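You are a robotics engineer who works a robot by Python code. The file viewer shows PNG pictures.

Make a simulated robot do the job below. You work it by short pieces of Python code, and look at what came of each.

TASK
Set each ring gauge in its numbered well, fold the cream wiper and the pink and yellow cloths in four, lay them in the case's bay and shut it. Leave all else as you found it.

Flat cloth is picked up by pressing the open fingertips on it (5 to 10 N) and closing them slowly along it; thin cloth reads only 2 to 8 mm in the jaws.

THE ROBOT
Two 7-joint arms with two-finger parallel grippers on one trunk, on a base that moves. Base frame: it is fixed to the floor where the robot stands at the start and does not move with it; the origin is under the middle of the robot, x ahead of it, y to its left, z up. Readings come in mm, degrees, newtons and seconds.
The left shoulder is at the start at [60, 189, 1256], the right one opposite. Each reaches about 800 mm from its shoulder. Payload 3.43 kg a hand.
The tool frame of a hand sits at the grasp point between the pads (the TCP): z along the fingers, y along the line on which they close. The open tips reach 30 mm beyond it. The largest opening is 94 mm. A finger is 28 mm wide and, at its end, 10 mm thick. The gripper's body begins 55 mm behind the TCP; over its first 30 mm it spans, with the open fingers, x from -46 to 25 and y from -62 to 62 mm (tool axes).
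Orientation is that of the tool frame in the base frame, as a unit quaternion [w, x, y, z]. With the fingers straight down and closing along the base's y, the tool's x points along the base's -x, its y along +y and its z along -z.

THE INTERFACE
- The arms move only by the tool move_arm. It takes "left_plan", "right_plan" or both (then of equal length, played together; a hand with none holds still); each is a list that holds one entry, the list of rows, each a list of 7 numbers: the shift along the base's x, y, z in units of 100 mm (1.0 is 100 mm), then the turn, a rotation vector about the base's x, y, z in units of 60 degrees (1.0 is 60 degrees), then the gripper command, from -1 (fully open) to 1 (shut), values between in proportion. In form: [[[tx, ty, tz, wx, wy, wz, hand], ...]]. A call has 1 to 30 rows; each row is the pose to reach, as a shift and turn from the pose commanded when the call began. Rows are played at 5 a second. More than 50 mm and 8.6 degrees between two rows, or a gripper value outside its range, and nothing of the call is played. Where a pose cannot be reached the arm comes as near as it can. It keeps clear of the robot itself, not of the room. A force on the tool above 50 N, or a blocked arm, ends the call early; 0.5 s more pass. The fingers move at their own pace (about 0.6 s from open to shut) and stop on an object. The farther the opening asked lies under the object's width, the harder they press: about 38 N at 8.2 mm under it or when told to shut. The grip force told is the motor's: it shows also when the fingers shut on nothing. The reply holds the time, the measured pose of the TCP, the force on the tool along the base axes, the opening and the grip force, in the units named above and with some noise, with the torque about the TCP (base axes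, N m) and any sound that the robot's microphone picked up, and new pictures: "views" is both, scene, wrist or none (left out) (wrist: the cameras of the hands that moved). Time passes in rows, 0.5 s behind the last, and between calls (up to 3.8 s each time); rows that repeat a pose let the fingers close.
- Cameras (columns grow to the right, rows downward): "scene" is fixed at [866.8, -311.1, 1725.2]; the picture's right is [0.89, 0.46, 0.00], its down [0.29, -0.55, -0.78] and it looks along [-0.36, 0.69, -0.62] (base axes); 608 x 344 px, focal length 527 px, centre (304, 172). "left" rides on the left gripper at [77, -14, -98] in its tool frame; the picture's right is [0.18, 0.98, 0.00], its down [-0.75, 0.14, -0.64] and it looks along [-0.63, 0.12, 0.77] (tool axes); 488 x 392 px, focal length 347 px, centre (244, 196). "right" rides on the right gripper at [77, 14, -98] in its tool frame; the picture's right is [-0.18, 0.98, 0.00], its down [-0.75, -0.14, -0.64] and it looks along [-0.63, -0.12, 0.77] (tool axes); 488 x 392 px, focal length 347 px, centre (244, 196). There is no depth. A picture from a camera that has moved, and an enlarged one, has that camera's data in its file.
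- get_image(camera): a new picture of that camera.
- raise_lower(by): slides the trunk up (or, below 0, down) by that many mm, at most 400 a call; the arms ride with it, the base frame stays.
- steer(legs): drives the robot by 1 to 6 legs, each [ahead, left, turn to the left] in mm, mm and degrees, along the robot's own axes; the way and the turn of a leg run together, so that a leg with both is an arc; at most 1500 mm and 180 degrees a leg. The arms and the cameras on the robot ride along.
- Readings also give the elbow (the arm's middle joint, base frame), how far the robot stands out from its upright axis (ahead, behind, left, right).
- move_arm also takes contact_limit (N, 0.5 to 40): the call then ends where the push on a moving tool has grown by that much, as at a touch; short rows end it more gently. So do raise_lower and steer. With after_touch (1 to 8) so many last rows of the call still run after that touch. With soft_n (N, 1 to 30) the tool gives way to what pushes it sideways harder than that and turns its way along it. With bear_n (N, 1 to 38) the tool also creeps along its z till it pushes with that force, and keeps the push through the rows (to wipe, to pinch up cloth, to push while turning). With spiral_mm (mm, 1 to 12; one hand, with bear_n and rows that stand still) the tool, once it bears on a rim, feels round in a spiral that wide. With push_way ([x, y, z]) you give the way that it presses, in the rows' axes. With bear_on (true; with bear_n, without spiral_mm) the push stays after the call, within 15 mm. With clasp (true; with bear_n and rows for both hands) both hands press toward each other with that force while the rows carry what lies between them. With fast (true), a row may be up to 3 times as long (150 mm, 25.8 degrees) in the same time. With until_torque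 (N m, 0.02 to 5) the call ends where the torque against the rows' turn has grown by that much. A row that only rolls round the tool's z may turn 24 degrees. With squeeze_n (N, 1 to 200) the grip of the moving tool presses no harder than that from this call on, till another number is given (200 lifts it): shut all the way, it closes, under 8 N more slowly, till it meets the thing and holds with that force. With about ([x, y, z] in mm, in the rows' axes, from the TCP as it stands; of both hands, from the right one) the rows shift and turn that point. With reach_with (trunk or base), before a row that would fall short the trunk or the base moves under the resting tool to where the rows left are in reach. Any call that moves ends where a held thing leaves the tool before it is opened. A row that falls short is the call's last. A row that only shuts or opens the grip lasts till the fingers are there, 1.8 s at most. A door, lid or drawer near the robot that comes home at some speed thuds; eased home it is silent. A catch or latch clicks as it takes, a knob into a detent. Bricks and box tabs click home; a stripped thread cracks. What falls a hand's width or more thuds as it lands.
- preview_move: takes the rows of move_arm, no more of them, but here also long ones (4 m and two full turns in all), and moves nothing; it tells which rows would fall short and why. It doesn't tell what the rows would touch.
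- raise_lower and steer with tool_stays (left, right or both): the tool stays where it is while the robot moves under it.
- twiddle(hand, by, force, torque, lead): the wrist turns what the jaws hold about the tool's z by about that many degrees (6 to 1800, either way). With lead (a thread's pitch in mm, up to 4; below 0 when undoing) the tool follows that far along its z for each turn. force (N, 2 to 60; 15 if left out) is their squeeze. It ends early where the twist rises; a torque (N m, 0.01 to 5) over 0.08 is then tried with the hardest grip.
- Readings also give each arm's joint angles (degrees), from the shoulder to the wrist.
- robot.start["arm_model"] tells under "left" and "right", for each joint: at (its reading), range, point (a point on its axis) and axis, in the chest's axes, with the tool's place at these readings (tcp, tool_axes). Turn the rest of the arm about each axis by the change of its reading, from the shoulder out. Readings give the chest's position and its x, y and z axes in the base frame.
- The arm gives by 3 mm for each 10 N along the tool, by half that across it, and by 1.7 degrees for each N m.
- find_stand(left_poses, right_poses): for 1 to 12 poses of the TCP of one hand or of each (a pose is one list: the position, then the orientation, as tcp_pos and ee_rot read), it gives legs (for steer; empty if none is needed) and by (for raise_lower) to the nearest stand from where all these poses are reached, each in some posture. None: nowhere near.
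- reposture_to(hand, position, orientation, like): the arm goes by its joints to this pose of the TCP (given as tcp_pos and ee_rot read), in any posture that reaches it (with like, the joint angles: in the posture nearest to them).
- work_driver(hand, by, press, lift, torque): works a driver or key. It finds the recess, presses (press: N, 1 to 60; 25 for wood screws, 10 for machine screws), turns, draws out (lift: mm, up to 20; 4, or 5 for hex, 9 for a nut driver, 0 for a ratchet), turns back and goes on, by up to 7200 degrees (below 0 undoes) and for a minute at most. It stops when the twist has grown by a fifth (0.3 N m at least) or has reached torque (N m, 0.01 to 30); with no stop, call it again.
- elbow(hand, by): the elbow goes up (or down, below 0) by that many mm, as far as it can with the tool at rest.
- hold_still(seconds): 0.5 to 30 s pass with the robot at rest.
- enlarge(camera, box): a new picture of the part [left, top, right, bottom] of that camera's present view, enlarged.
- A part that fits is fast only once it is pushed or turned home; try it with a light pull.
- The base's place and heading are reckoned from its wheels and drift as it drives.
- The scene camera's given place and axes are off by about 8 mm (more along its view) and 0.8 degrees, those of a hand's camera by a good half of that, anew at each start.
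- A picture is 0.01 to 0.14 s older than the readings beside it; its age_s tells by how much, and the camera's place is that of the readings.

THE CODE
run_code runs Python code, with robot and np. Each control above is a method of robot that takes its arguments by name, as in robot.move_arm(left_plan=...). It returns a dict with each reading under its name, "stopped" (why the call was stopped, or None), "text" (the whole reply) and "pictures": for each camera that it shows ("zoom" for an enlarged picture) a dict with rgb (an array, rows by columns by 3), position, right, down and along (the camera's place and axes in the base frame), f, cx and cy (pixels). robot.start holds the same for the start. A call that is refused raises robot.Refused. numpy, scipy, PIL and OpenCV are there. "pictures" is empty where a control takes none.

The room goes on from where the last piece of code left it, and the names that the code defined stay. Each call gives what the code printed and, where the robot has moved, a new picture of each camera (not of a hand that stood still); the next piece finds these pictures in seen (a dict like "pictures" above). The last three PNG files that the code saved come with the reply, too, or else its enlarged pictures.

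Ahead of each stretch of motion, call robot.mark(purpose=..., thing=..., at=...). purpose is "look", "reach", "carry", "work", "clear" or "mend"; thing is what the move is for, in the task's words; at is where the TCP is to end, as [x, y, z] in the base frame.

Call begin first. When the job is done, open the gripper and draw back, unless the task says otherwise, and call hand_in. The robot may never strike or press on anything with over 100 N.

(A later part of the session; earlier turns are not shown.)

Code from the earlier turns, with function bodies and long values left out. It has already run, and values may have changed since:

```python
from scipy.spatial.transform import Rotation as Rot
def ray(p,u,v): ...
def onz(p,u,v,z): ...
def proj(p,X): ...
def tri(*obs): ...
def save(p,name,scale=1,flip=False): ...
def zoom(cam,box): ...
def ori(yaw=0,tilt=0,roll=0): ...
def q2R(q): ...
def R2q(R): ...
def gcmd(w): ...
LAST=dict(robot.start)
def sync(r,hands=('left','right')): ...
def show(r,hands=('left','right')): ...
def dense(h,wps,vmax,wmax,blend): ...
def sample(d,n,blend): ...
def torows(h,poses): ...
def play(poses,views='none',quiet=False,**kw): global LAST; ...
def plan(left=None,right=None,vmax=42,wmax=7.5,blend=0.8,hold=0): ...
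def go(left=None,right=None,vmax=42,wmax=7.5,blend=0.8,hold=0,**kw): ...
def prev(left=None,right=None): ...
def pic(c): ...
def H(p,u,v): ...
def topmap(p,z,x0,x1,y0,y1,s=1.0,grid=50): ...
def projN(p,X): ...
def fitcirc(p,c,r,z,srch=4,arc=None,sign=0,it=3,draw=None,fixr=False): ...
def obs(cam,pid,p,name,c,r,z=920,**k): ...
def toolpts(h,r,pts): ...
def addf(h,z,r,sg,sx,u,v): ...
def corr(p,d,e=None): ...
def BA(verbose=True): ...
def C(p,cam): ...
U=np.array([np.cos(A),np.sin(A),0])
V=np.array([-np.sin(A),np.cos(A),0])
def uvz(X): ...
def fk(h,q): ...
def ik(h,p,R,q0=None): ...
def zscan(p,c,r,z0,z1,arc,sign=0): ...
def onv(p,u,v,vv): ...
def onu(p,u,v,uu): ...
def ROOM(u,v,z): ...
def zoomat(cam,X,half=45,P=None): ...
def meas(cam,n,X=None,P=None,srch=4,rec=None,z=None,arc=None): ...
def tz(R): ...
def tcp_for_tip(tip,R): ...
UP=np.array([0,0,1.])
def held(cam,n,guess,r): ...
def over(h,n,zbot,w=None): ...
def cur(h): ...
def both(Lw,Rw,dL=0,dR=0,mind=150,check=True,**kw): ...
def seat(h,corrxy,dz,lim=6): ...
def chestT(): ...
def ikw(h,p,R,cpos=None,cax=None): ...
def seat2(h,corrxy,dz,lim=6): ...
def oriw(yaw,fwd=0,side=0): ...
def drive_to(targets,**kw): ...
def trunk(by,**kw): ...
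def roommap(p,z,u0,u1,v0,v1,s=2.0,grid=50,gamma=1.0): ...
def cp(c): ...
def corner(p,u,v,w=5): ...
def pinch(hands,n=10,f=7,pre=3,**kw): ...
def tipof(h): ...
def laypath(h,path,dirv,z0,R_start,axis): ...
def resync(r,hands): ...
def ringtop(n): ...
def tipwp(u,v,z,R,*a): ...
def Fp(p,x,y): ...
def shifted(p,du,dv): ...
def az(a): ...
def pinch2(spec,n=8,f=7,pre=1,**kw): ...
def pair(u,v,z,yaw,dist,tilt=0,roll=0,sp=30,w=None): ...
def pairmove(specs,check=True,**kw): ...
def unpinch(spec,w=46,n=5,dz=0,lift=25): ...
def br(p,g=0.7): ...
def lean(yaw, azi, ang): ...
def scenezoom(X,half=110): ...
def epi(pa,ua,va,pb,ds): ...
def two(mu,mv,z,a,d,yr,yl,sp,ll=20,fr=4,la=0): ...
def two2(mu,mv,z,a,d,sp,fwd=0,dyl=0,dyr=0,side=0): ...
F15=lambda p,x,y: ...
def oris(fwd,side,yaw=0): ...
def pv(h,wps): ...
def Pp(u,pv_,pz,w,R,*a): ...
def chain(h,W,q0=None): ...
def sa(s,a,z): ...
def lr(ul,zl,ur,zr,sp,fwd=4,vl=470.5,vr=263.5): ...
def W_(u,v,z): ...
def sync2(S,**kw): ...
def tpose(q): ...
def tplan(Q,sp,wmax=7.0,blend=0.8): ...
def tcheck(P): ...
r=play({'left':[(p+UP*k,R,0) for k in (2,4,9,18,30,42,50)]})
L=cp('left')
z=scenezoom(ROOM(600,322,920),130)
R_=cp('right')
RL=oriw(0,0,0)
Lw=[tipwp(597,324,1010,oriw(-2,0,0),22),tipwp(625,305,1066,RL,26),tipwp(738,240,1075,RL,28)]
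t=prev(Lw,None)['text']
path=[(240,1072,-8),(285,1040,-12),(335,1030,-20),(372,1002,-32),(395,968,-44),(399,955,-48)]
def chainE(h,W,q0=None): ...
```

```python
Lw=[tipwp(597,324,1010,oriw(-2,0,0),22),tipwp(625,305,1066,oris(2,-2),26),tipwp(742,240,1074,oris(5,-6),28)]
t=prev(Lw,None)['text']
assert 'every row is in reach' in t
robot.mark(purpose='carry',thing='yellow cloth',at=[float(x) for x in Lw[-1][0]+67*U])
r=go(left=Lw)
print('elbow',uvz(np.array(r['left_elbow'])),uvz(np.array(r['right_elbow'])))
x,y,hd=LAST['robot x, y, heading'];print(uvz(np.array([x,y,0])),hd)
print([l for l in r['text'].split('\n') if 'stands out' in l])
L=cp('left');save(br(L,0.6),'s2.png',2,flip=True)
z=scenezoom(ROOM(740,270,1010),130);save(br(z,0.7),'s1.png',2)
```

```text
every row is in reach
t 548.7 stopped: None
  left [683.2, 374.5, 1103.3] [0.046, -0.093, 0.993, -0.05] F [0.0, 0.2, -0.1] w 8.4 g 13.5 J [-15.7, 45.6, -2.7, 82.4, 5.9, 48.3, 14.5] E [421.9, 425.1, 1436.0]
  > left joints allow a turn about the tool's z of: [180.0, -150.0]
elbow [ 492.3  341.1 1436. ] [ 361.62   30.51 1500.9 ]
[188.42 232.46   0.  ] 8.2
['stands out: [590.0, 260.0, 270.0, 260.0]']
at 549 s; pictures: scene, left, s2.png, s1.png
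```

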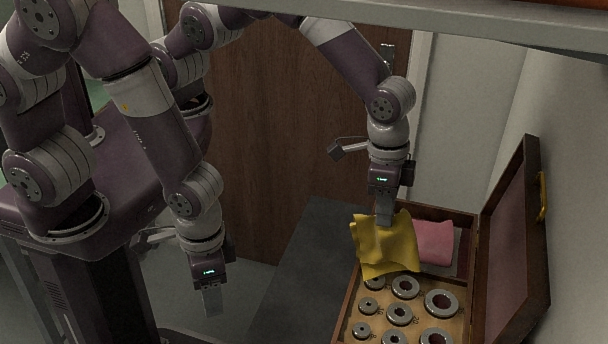

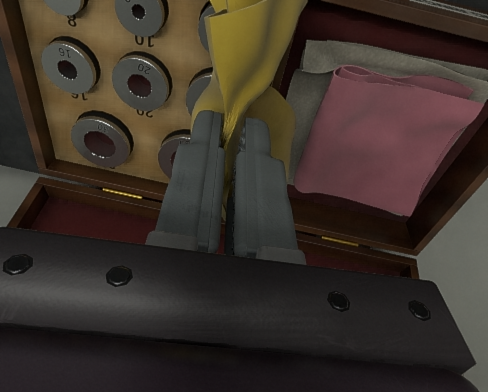

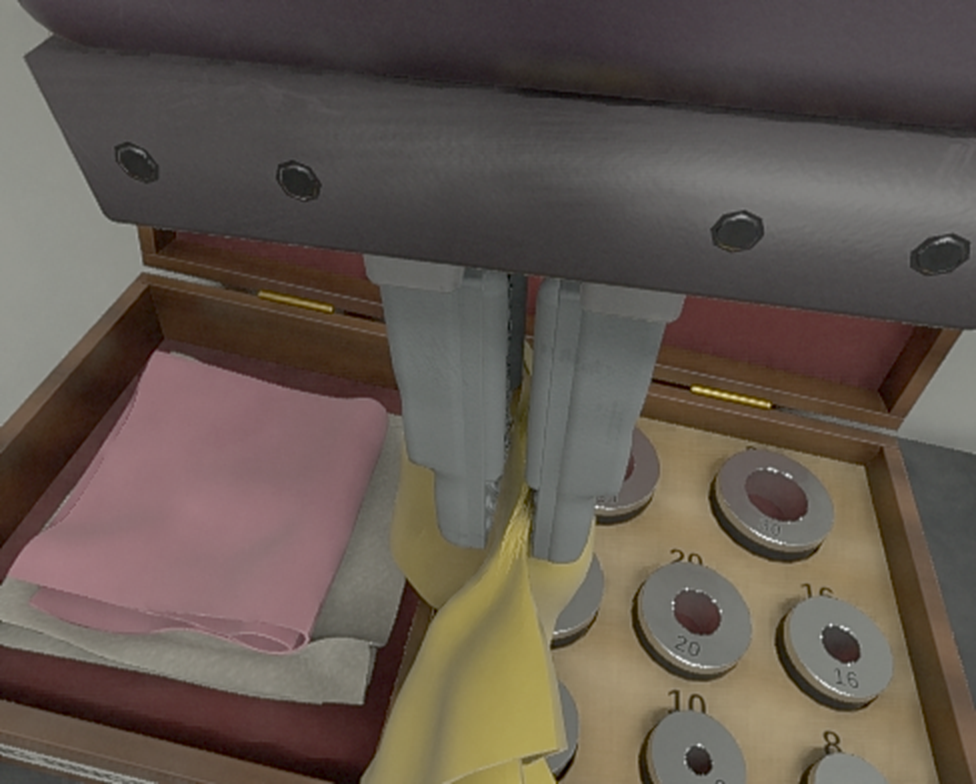

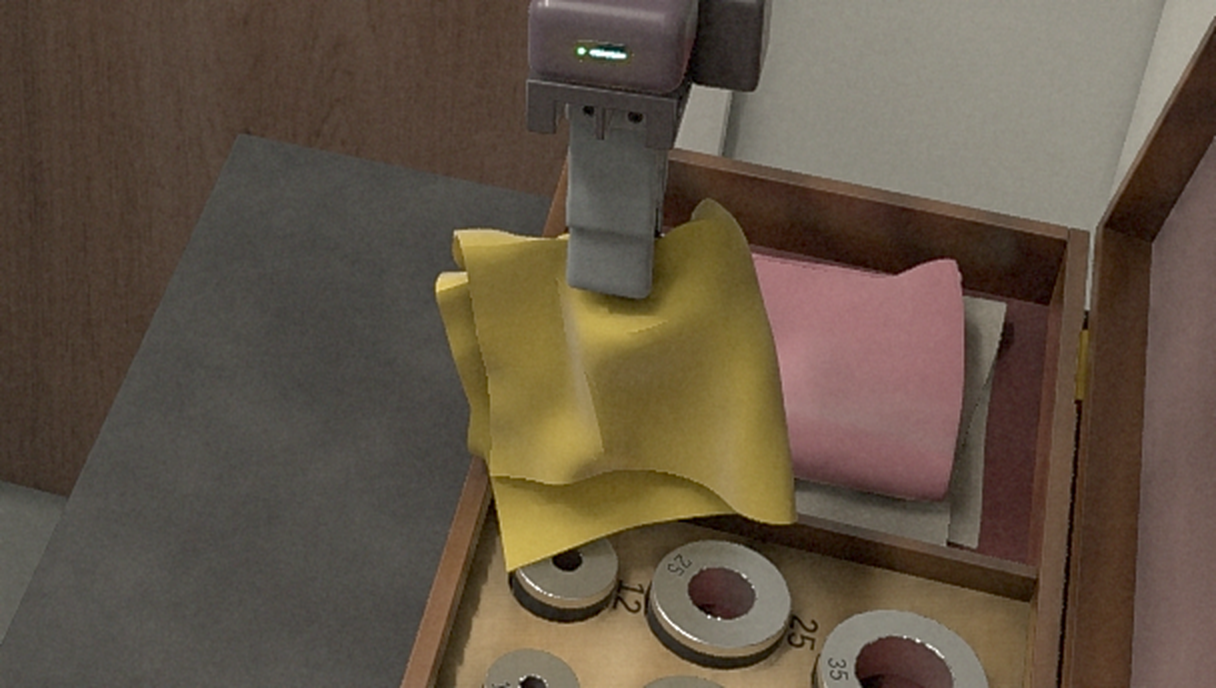

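```python
r=drive_to([(255,232.5,8.2)])
print(uvz(tipof('left')),'elbow',uvz(np.array(r['left_elbow'])),uvz(np.array(r['right_elbow'])))
L=cp('left');save(br(L,0.6),'s2.png',2,flip=True)
z=scenezoom(ROOM(810,290,1000),120);save(br(z,0.7),'s1.png',2)
save(roommap(L,945,660,960,160,480,2.5,20,0.7),'s3.png')
print(2*proj(z,tipof('left')))
```

```text
[[66.52775892246153, 2.715807480771348, 0.0]]
t 550.6 stopped: None
  left [748.1, 387.2, 1103.9] [0.046, -0.093, 0.993, -0.05] F [-0.1, 0.3, -0.4] w 8.4 g 12.8 J [-15.6, 45.4, -2.6, 82.6, 5.9, 48.2, 14.5] E [487.0, 437.0, 1437.0]
  right [553.9, 122.1, 1059.1] [0.0, -0.388, 0.922, 0.0] F [-0.7, -0.4, -0.5] w 49.9 g 0.1 J [2.1, -0.2, 35.4, 121.8, 0.0, 22.8, -39.7] E [415.0, 108.0, 1501.0]
base [258.45 228.94   0.  ] 8.4
[ 808.61  241.16 1074.18] elbow [ 558.48  340.93 1437.  ] [ 427.73   30.56 1501.  ]
[617.06 285.26]
at 551 s; pictures: scene, right, left, s2.png, s1.png, s3.png
```

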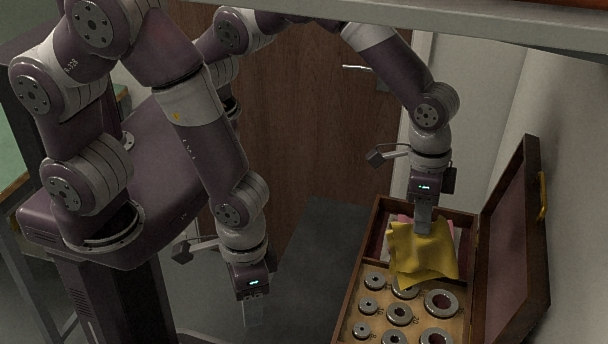

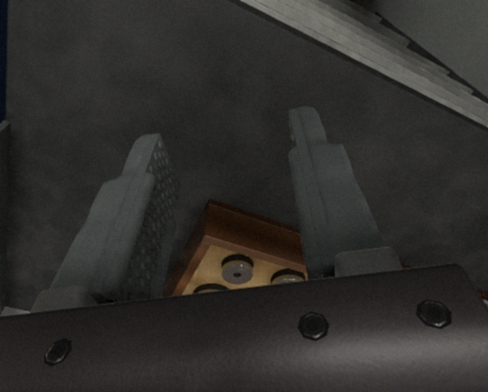

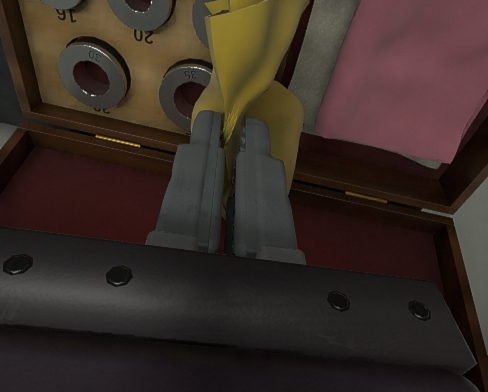

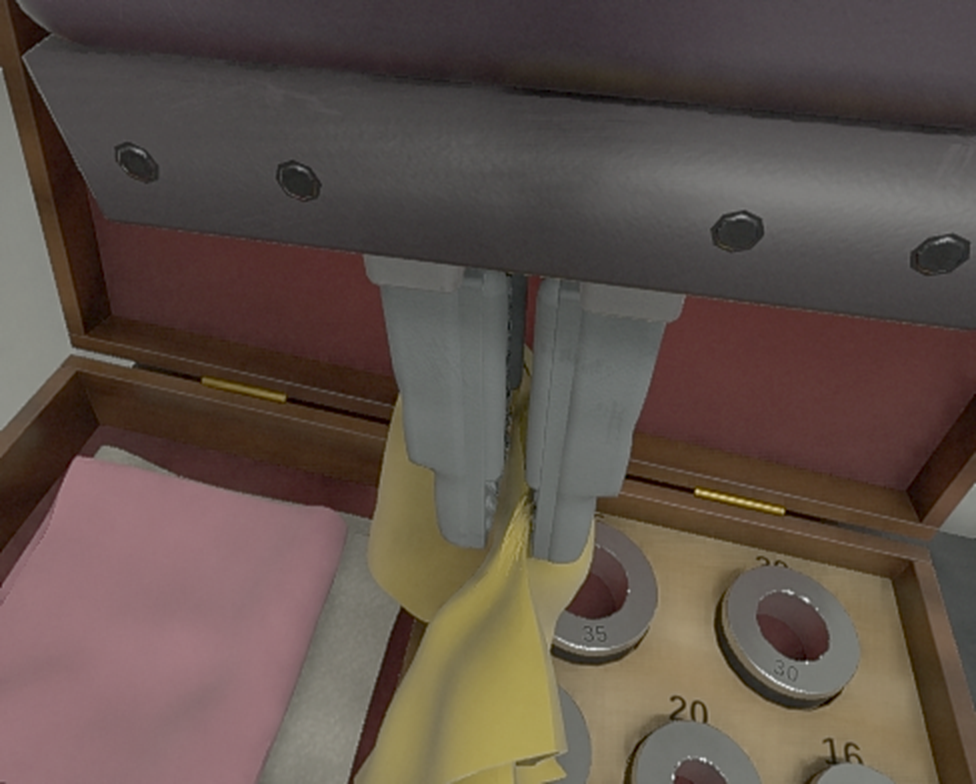

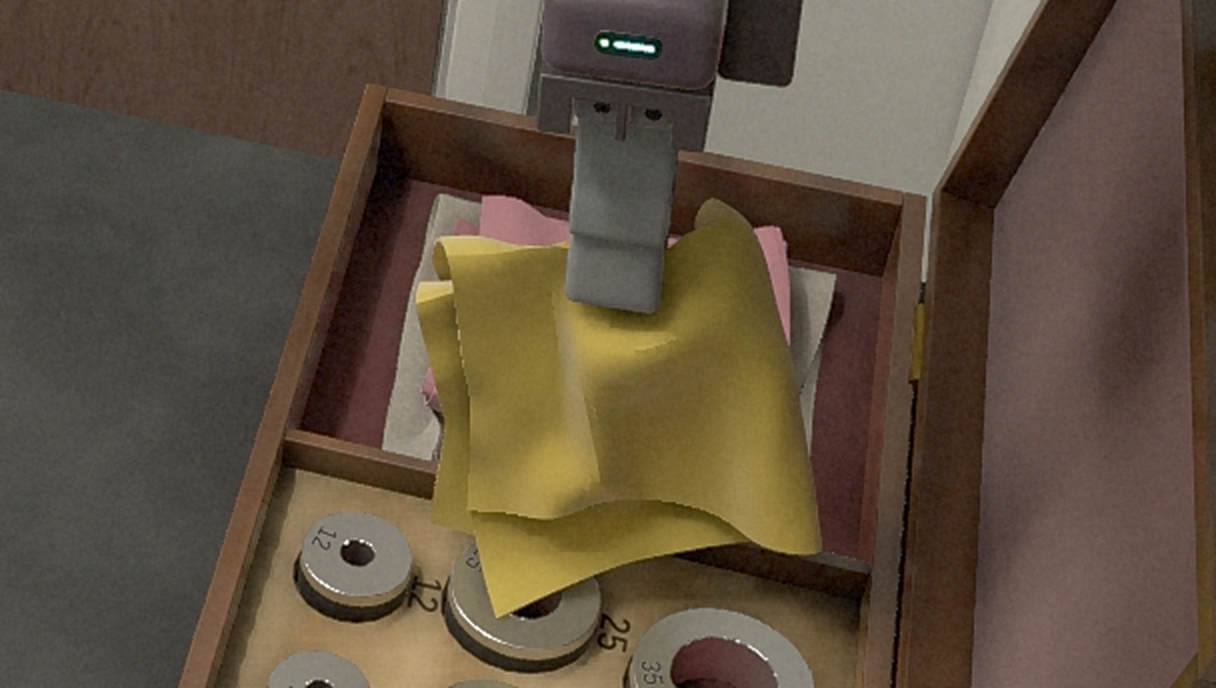

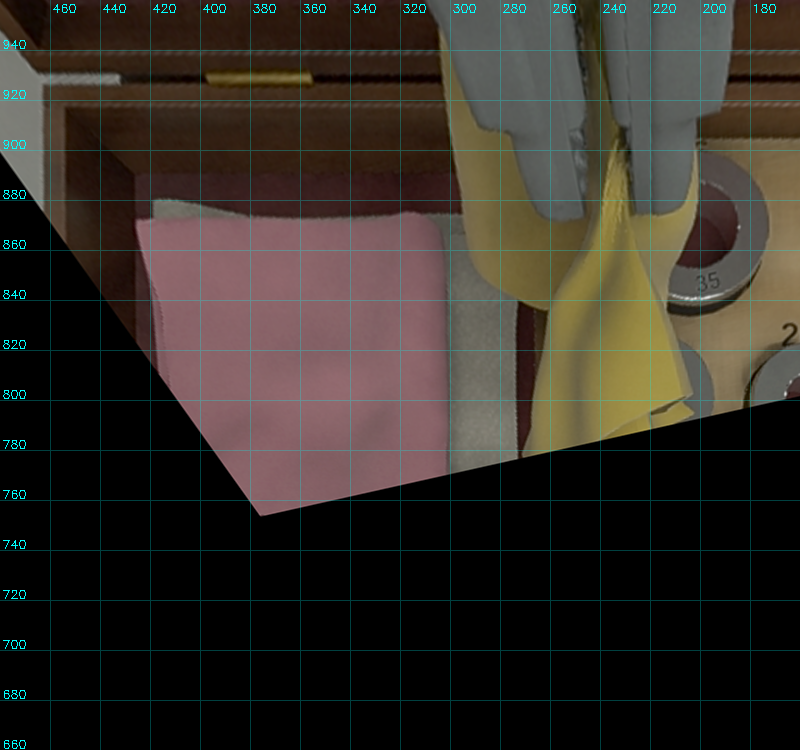

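```python
zA=scenezoom(ROOM(740,270,1010),130);zA=dict(zA,position=zA['position']+ROOM(66.6,1.2,0))
for nm,a,b in [('inner R corner',(508,570),(497,616)),('outer R corner',(490,475),(469,511)),('fold1 R end',(793,521),(819,551)),('apex far',(708,199),(712,198)),('apex near outer',(455,233),(440,239)),('apex near inner',(438,276),(418,284)),('finger corner',(570,287),(567,298)),('finger corner2',(650,296),(657,313))]:
    X,e=tri(H(zA,*a),H(z,*b));print(nm,uvz(X),e)
for vv in (250,270,290): print('left half corner',uvz(onv(*H(z,432,523),vv)))
# bay corners in the left camera vs scene
print('back-left inner top (hand cam)',uvz(onz(*Fp(L,80,375),945)),'scene',uvz(onz(*H(z,905,207),945)))
print('front-left inner top scene',uvz(onz(*H(z,386,102),945)),'divider front',uvz(onz(*H(z,288,430),945)))
```

```text
inner R corner [792.12 166.09 992.98] [0.7, 0.7]
outer R corner [776.15 208.47 991.71] [1.0, 1.0]
fold1 R end [ 884.6   192.68 1025.1 ] [1.2, 1.2]
apex far [ 833.25  291.7  1074.06] [0.3, 0.3]
apex near outer [ 751.83  229.22 1088.82] [0.0, 0.0]
apex near inner [ 746.91  230.43 1065.72] [0.3, 0.3]
finger corner [ 794.06  231.07 1073.42] [0.1, 0.1]
finger corner2 [ 822.17  229.1  1078.24] [0.6, 0.6]
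left half corner [762.37 250.   933.43]
left half corner [761.22 270.   910.92]
left half corner [760.06 290.   888.42]
back-left inner top (hand cam) [915.1  451.28 945.  ] scene [912.51 457.82 945.  ]
front-left inner top scene [704.78 457.08 945.  ] divider front [705.31 267.19 945.  ]
at 552 s; pictures: 949_zoom.png
```

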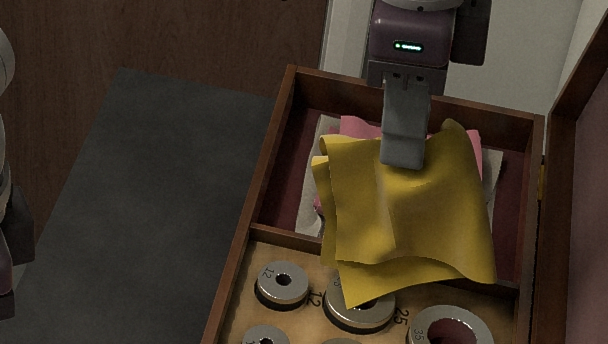

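```python
def RY(s): return oris(5,s,yaw=5*np.sin(np.radians(s)))
print(uvz(RY(-34).as_matrix()[:,0]),uvz(oris(5,-34).as_matrix()[:,0]))
```

```text
[-1.   -0.   -0.07] [-1.   -0.05 -0.07]
at 552 s; pictures: none, as the robot has not moved
```

```python
Lw=[tipwp(806,266,1052,RY(-21),18),tipwp(805,305,1030,RY(-29),16),tipwp(805,348,1012,RY(-33),15),tipwp(805,372,996,RY(-34),13)]
t=prev(Lw+[tipwp(805,400,957,RY(-34))],None)['text']
assert 'every row is in reach' in t
robot.mark(purpose='carry',thing='yellow cloth',at=[float(x) for x in tipwp(805,400,957,RY(-34))[0]])
r=go(left=Lw,wmax=5)
print(uvz(tipof('left')),'elbow',uvz(np.array(r['left_elbow'])))
L=cp('left');save(br(L,0.6),'s2.png',2,flip=True)
z=scenezoom(ROOM(810,345,965),110);save(br(z,0.7),'s1.png',2)
save(roommap(z,950,680,940,230,480,2.8,20,0.7),'s3.png')
```

```text
every row is in reach
t 555.5 stopped: None
  left [719.3, 529.5, 1020.1] [0.062, -0.078, 0.953, -0.288] F [-0.3, -0.7, -0.2] w 8.8 g 13.5 J [12.9, 52.1, 6.7, 83.1, 46.0, 51.2, -45.6] E [503.2, 569.1, 1382.0]
  > left joints allow a turn about the tool's z of: [130.0, -210.0]
[805. 372. 996.] elbow [ 598.48  467.87 1382.  ]
at 555 s; pictures: scene, left, s2.png, s1.png, s3.png
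```

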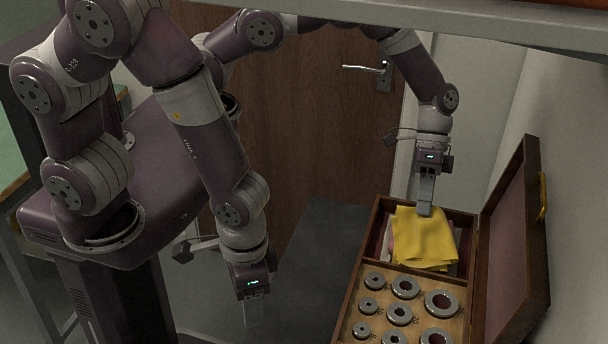

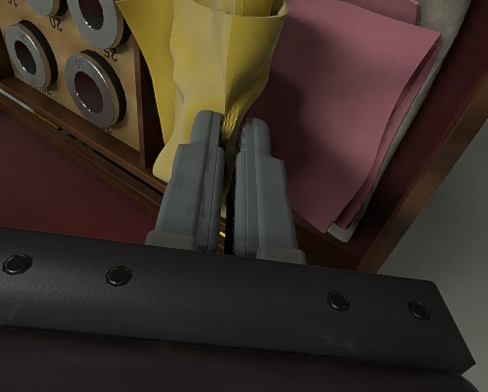

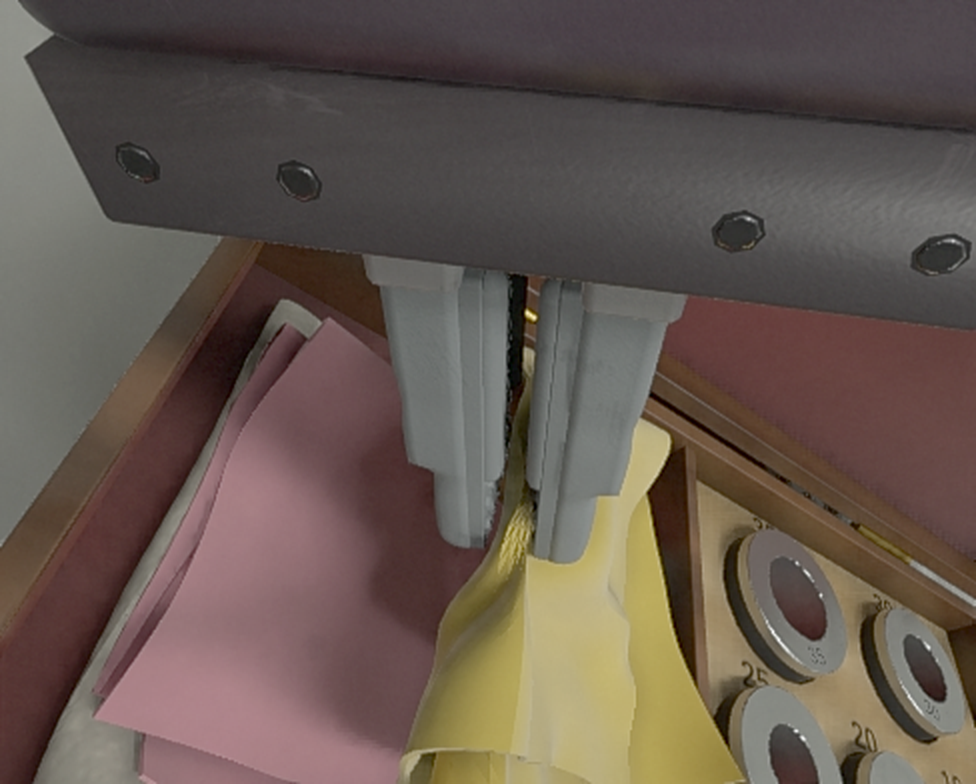

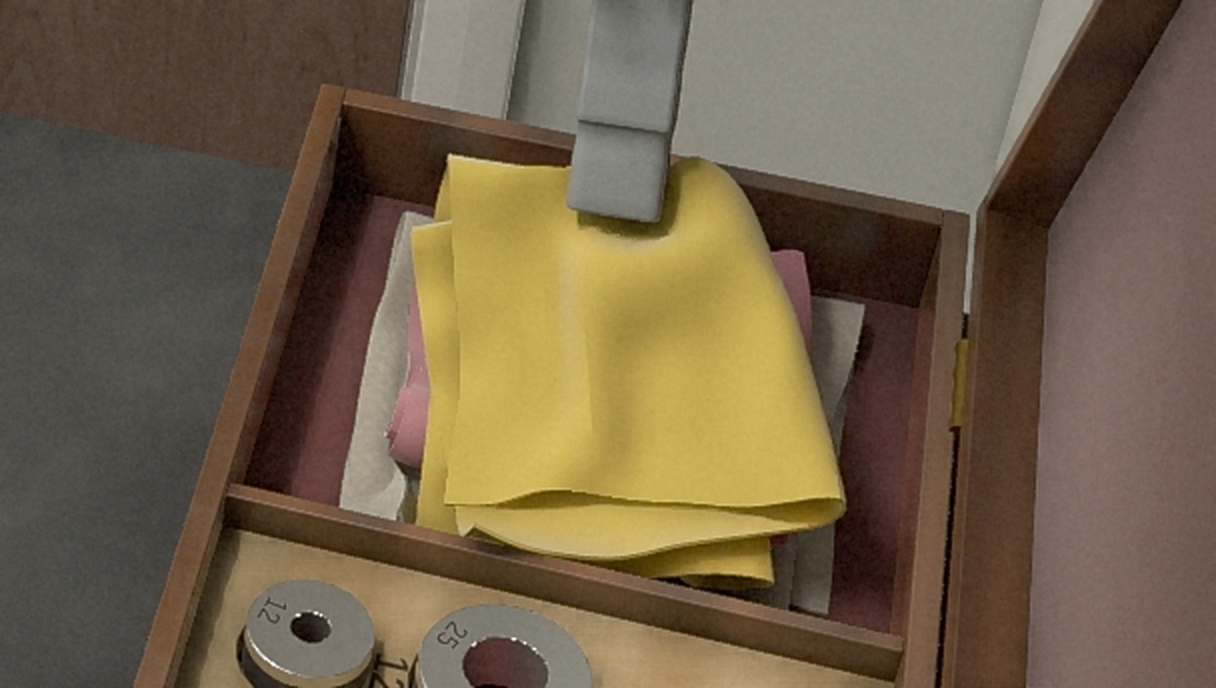

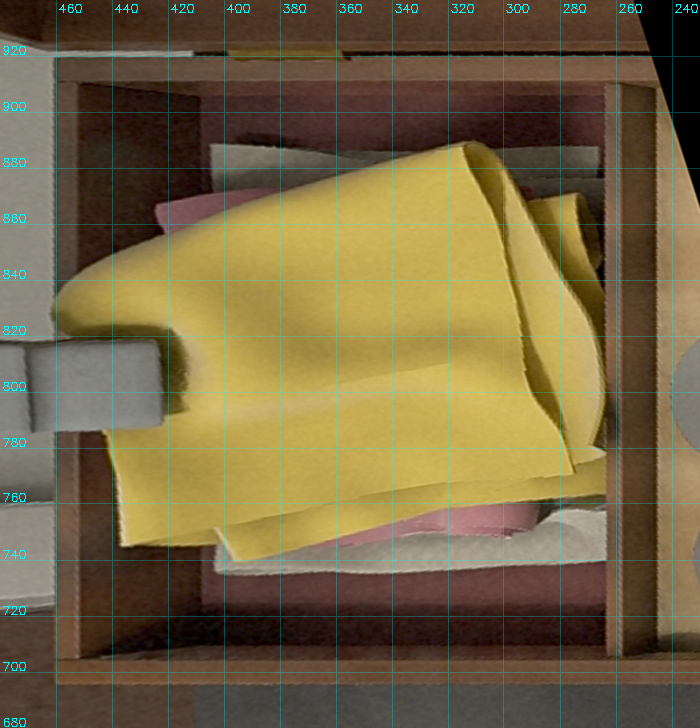

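```python
Lw=[tipwp(809,396,982,RY(-34),12),tipwp(813,411,962,RY(-34),10)]
t=prev(Lw,None)['text']
assert 'every row is in reach' in t
r=go(left=Lw,wmax=5)
print(uvz(tipof('left')))
L=cp('left');save(br(L,0.6),'s2.png',2,flip=True)
z=scenezoom(ROOM(810,355,960),100);save(br(z,0.7),'s1.png',2)
save(roommap(z,955,680,940,230,480,2.8,20,0.7),'s3.png')
```

```text
every row is in reach
t 557.8 stopped: None
  left [720.5, 569.3, 986.8] [0.061, -0.078, 0.953, -0.288] F [-0.1, -0.4, -0.1] w 8.8 g 14.2 J [17.1, 59.2, 6.2, 76.2, 43.8, 53.4, -47.6] E [509.0, 595.0, 1348.0]
  > left joints allow a turn about the tool's z of: [120.0, -220.0]
[813. 411. 962.]
at 558 s; pictures: scene, left, s2.png, s1.png, s3.png
```

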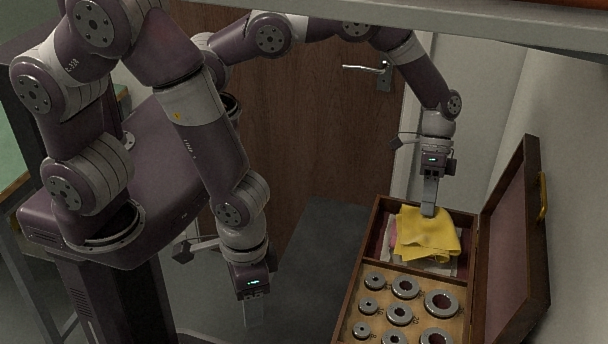

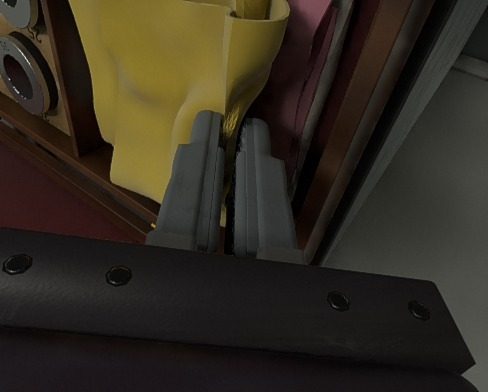

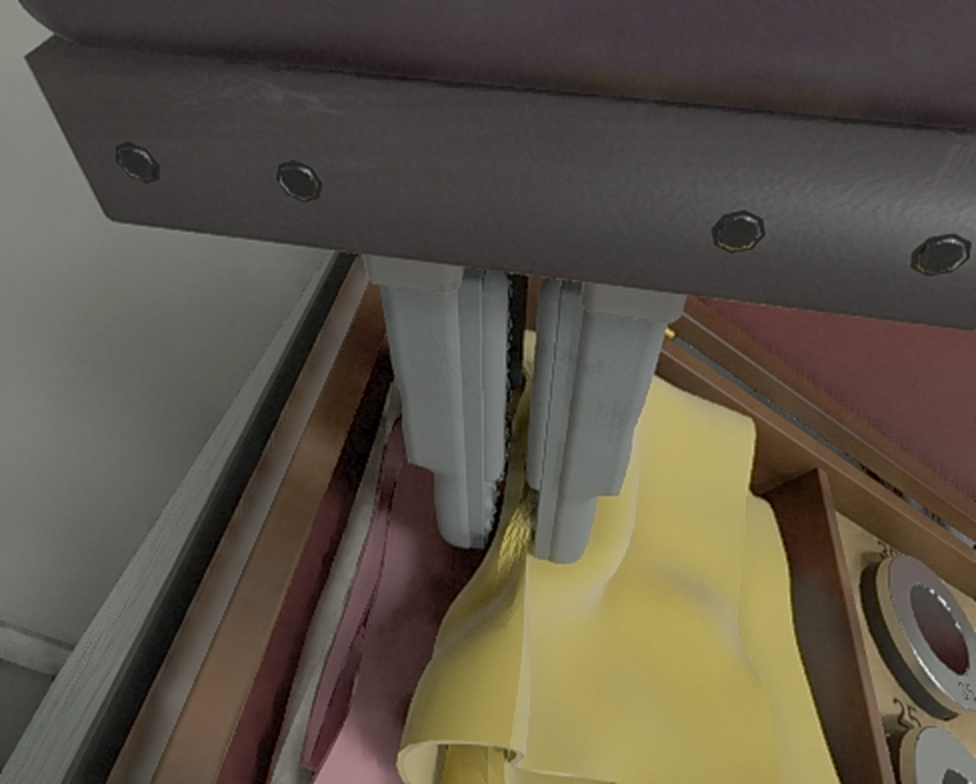

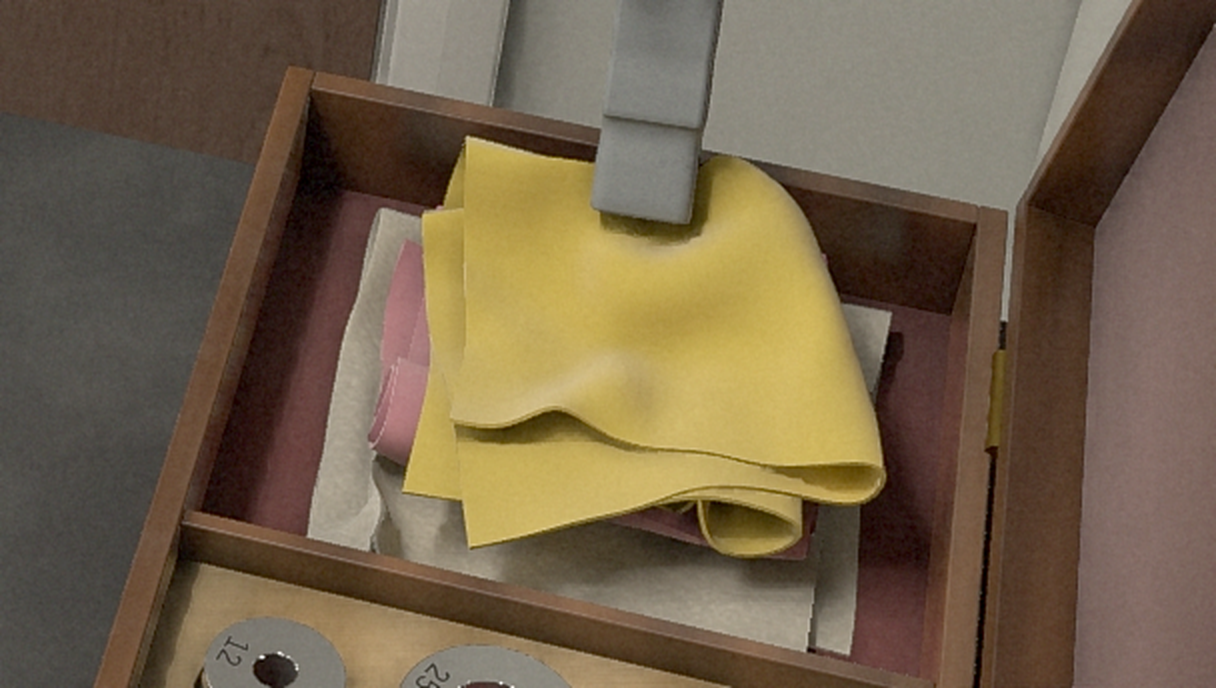

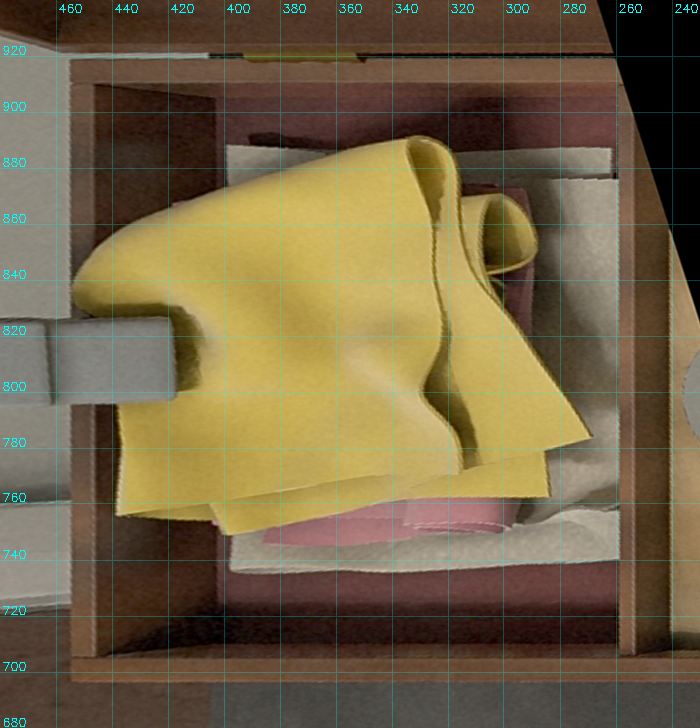

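```python
zl=C(zoom('left',[150,0,330,150]),'left');save(br(zl,0.6),'s2.png',2,flip=True)
z3=scenezoom(ROOM(800,310,960),55);save(br(z3,0.7),'s1.png',2)
z4=scenezoom(ROOM(790,400,965),55);save(br(z4,0.7),'s3.png',2)
```

```text
at 558 s; pictures: s2.png, s1.png, s3.png
```

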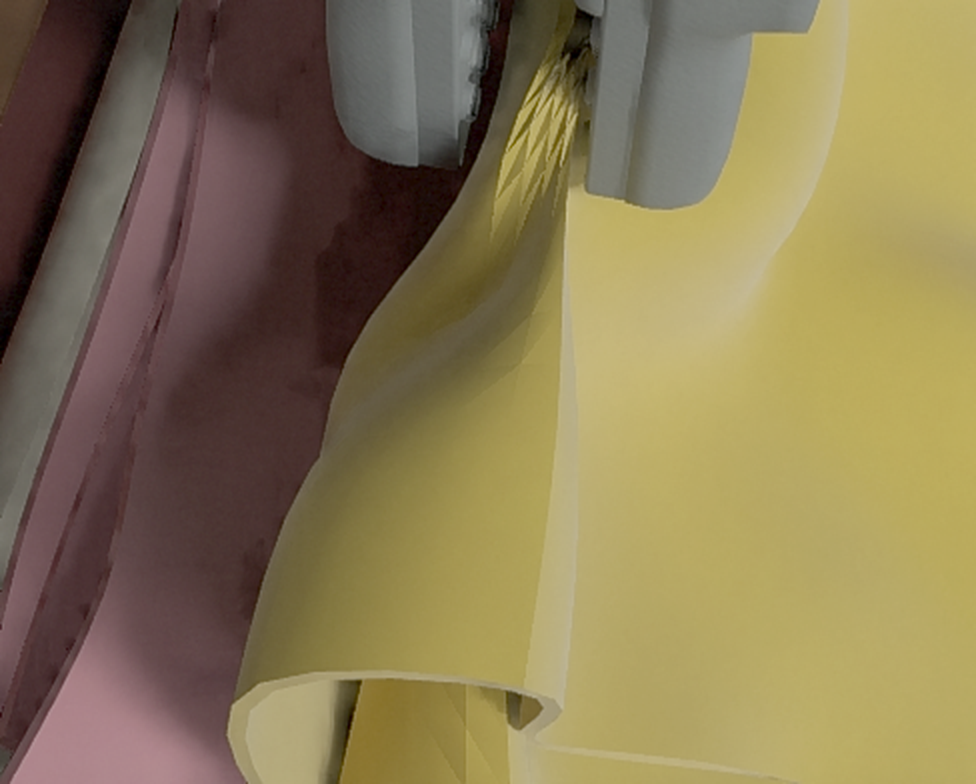

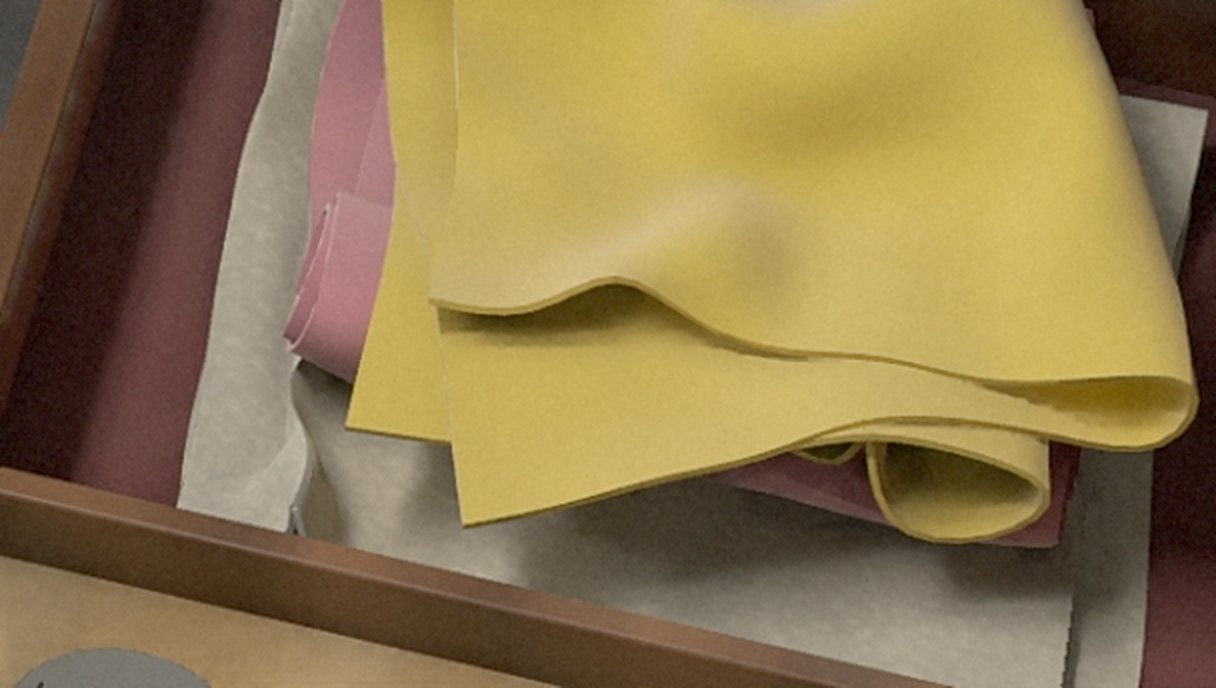

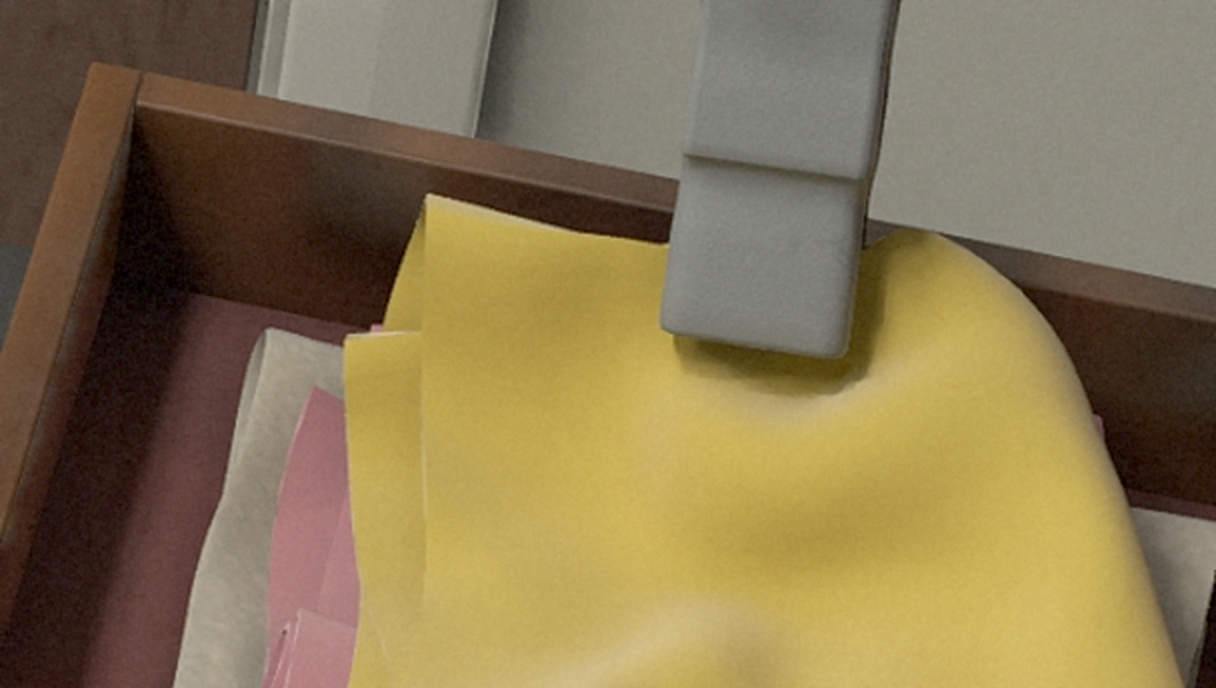

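```python
R=RY(-34);p0=tipwp(813,402,953,R)[0];y=R.as_matrix()[:,1];zt=tz(R);p=cur('left')[0]
print(uvz(y))
ps=[(p+(p0-p)*k,R,0) for k in (.3,.7,1)]+[(p0-y*3,R,15),(p0-y*6,R,21),(p0-y*7,R,23),(p0-y*7-zt*8,R,23),(p0-y*7-zt*22,R,23),(p0-y*7-zt*40+UP*2,R,24),(p0-y*7-zt*52+UP*10,R,26),(p0-y*7-zt*56+UP*20,R,28)]
t=robot.preview_move(left_plan=[torows('left',ps)])['text'];print(t)
```

```text
[ 0.04  0.83 -0.56]
left hand would fall short: row 10, 11 (row 10: joint 3, 6 at its end (1 is at the shoulder); short by 11.0 mm and 1.0 degrees; another posture of the arm reaches the last pose; with reach_with the robot looks for a place from which the rows are in reach)
at 558 s; pictures: scene
```

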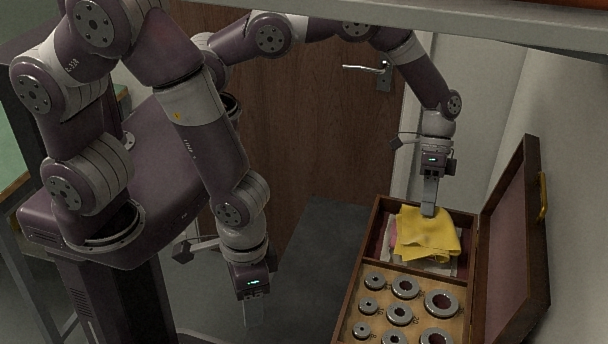

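```python
t0=p0+30*zt-y*7
def W2(tip,R,w): return (tcp_for_tip(tip,R),R,w)
ps=ps[:7]+[W2(t0-zt*22,oris(7,-33,-2.8),23),W2(t0-zt*40+UP*2,oris(10,-30,-2.8),24),W2(t0-zt*52+UP*12,oris(14,-26,-2.8),26),W2(t0-zt*54+UP*26,oris(17,-22,-2.8),28)]
t=robot.preview_move(left_plan=[torows('left',ps)])['text'];print(t)
assert 'every row is in reach' in t
robot.mark(purpose='clear',thing='yellow cloth',at=[float(x) for x in ps[-1][0]])
r=play({'left':ps})
print(uvz(tipof('left')),'elbow',uvz(np.array(r['left_elbow'])))
L=cp('left');save(br(L,0.6),'s2.png',2,flip=True)
z=scenezoom(ROOM(810,355,960),100);save(br(z,0.7),'s1.png',2)
save(roommap(z,955,680,940,230,480,2.8,20,0.7),'s3.png')
```

```text
every row is in reach
t 560.9 stopped: None
  left [709.6, 576.6, 1054.3] [0.157, -0.094, 0.967, -0.178] F [-0.3, 0.0, -0.1] w 28.8 g 0.1 J [15.2, 38.4, 10.9, 94.0, 48.0, 34.7, -52.1] E [463.9, 565.1, 1434.0]
  > left joints allow a turn about the tool's z of: [120.0, -220.0]
[ 809.48  426.48 1027.51] elbow [ 559.11  471.1  1434.  ]
at 561 s; pictures: scene, left, s2.png, s1.png, s3.png
```

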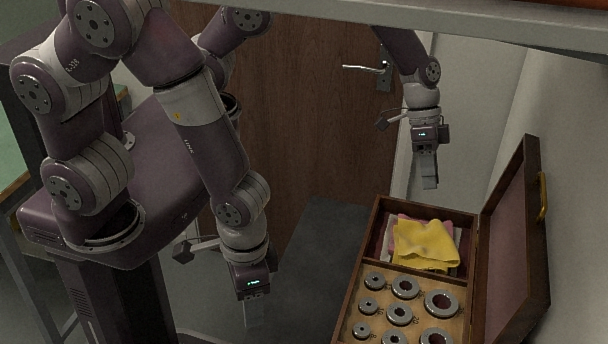

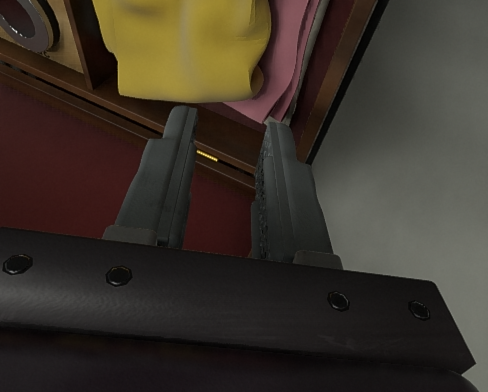

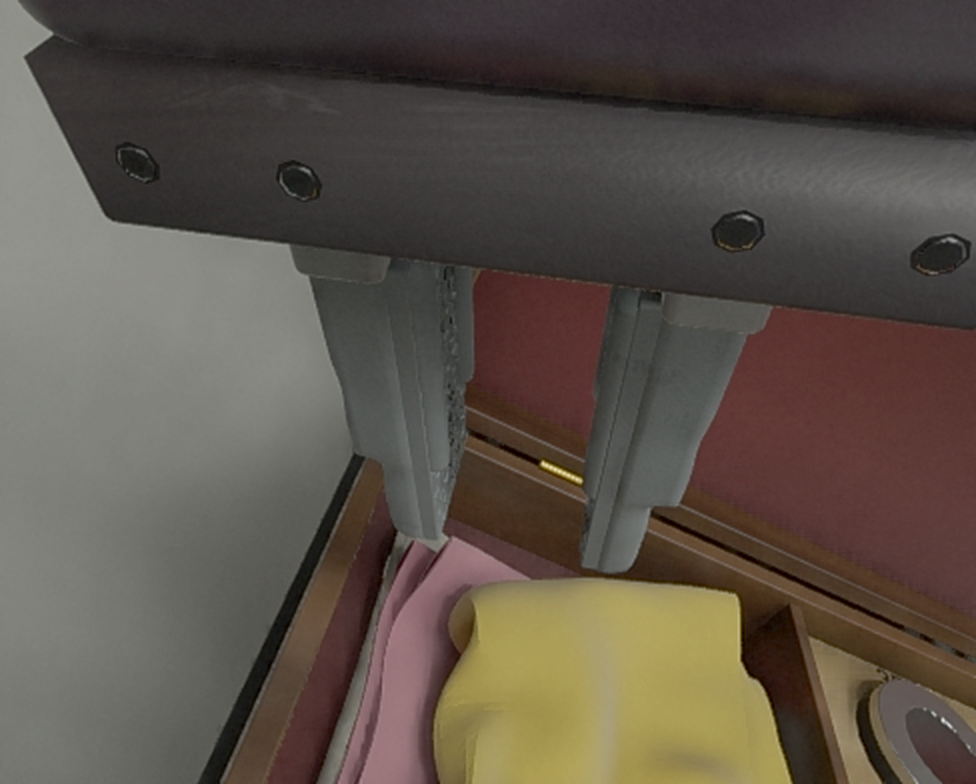

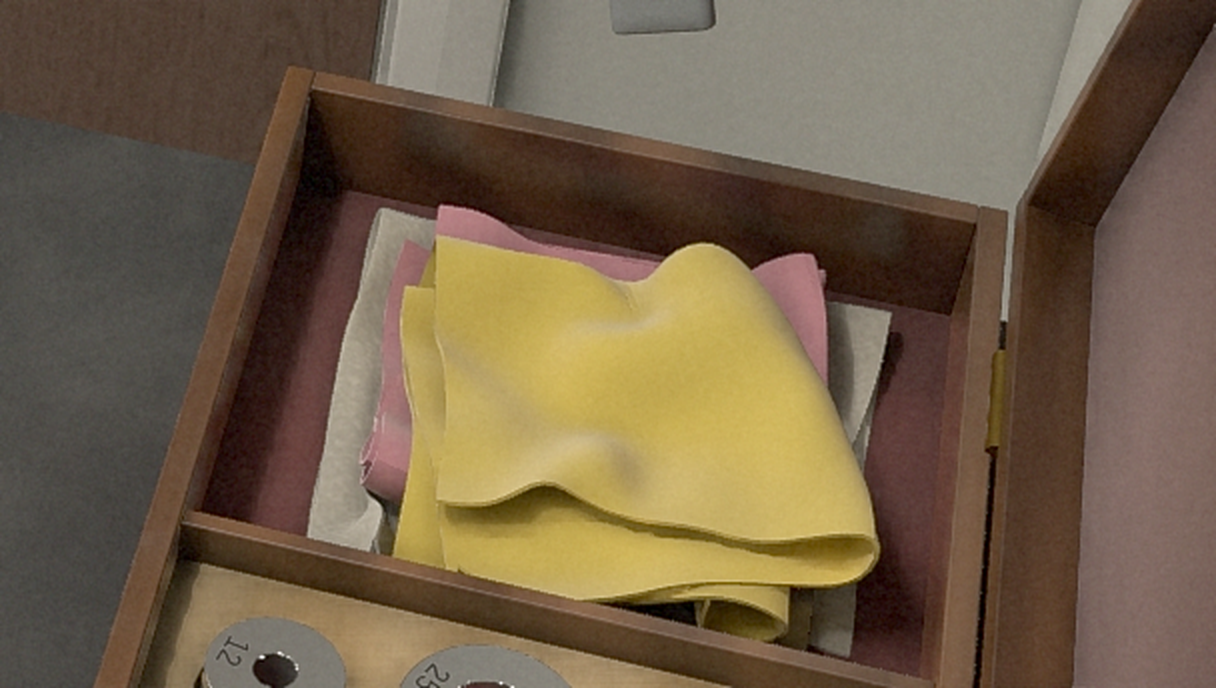

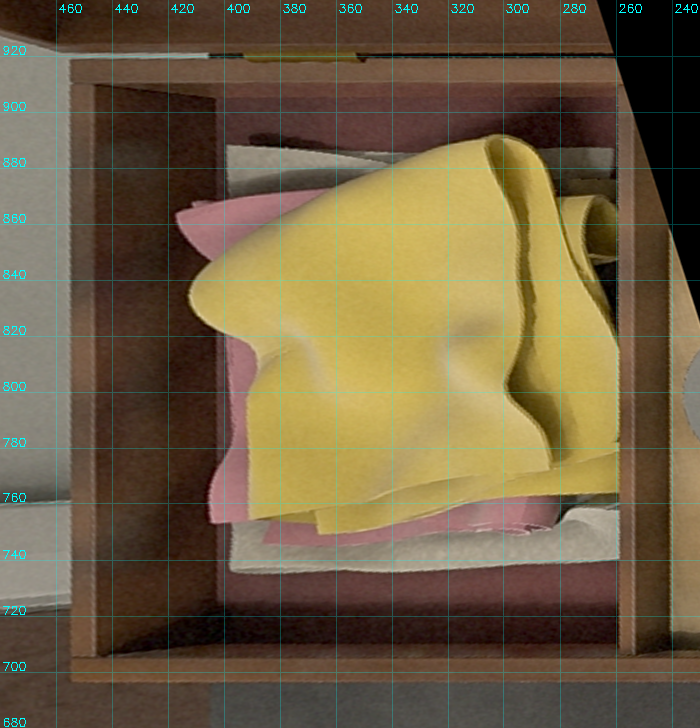

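```python
X,e=tri(H(z,868,538),Fp(L,738,597));print('fold end',uvz(X),e)
X,e=tri(H(z,815,256),Fp(L,452,538));print('pink far corner',uvz(X),e)
X,e=tri(H(z,705,248),Fp(L,472,590));print('bump',uvz(X),e)
zh=scenezoom(ROOM(965,258,1170),75);save(br(zh,0.7),'s1.png',2)
zl=scenezoom(ROOM(930,250,1040),190);save(br(zl,0.7),'s2.png',2)
z3=scenezoom(ROOM(800,290,950),70);save(br(z3,0.7),'s3.png',2)
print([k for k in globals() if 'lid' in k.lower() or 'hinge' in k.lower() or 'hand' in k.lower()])
```

```text
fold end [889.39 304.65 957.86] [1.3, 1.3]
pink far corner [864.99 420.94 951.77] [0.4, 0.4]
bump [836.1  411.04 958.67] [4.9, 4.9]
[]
at 561 s; pictures: s1.png, s2.png, s3.png
```

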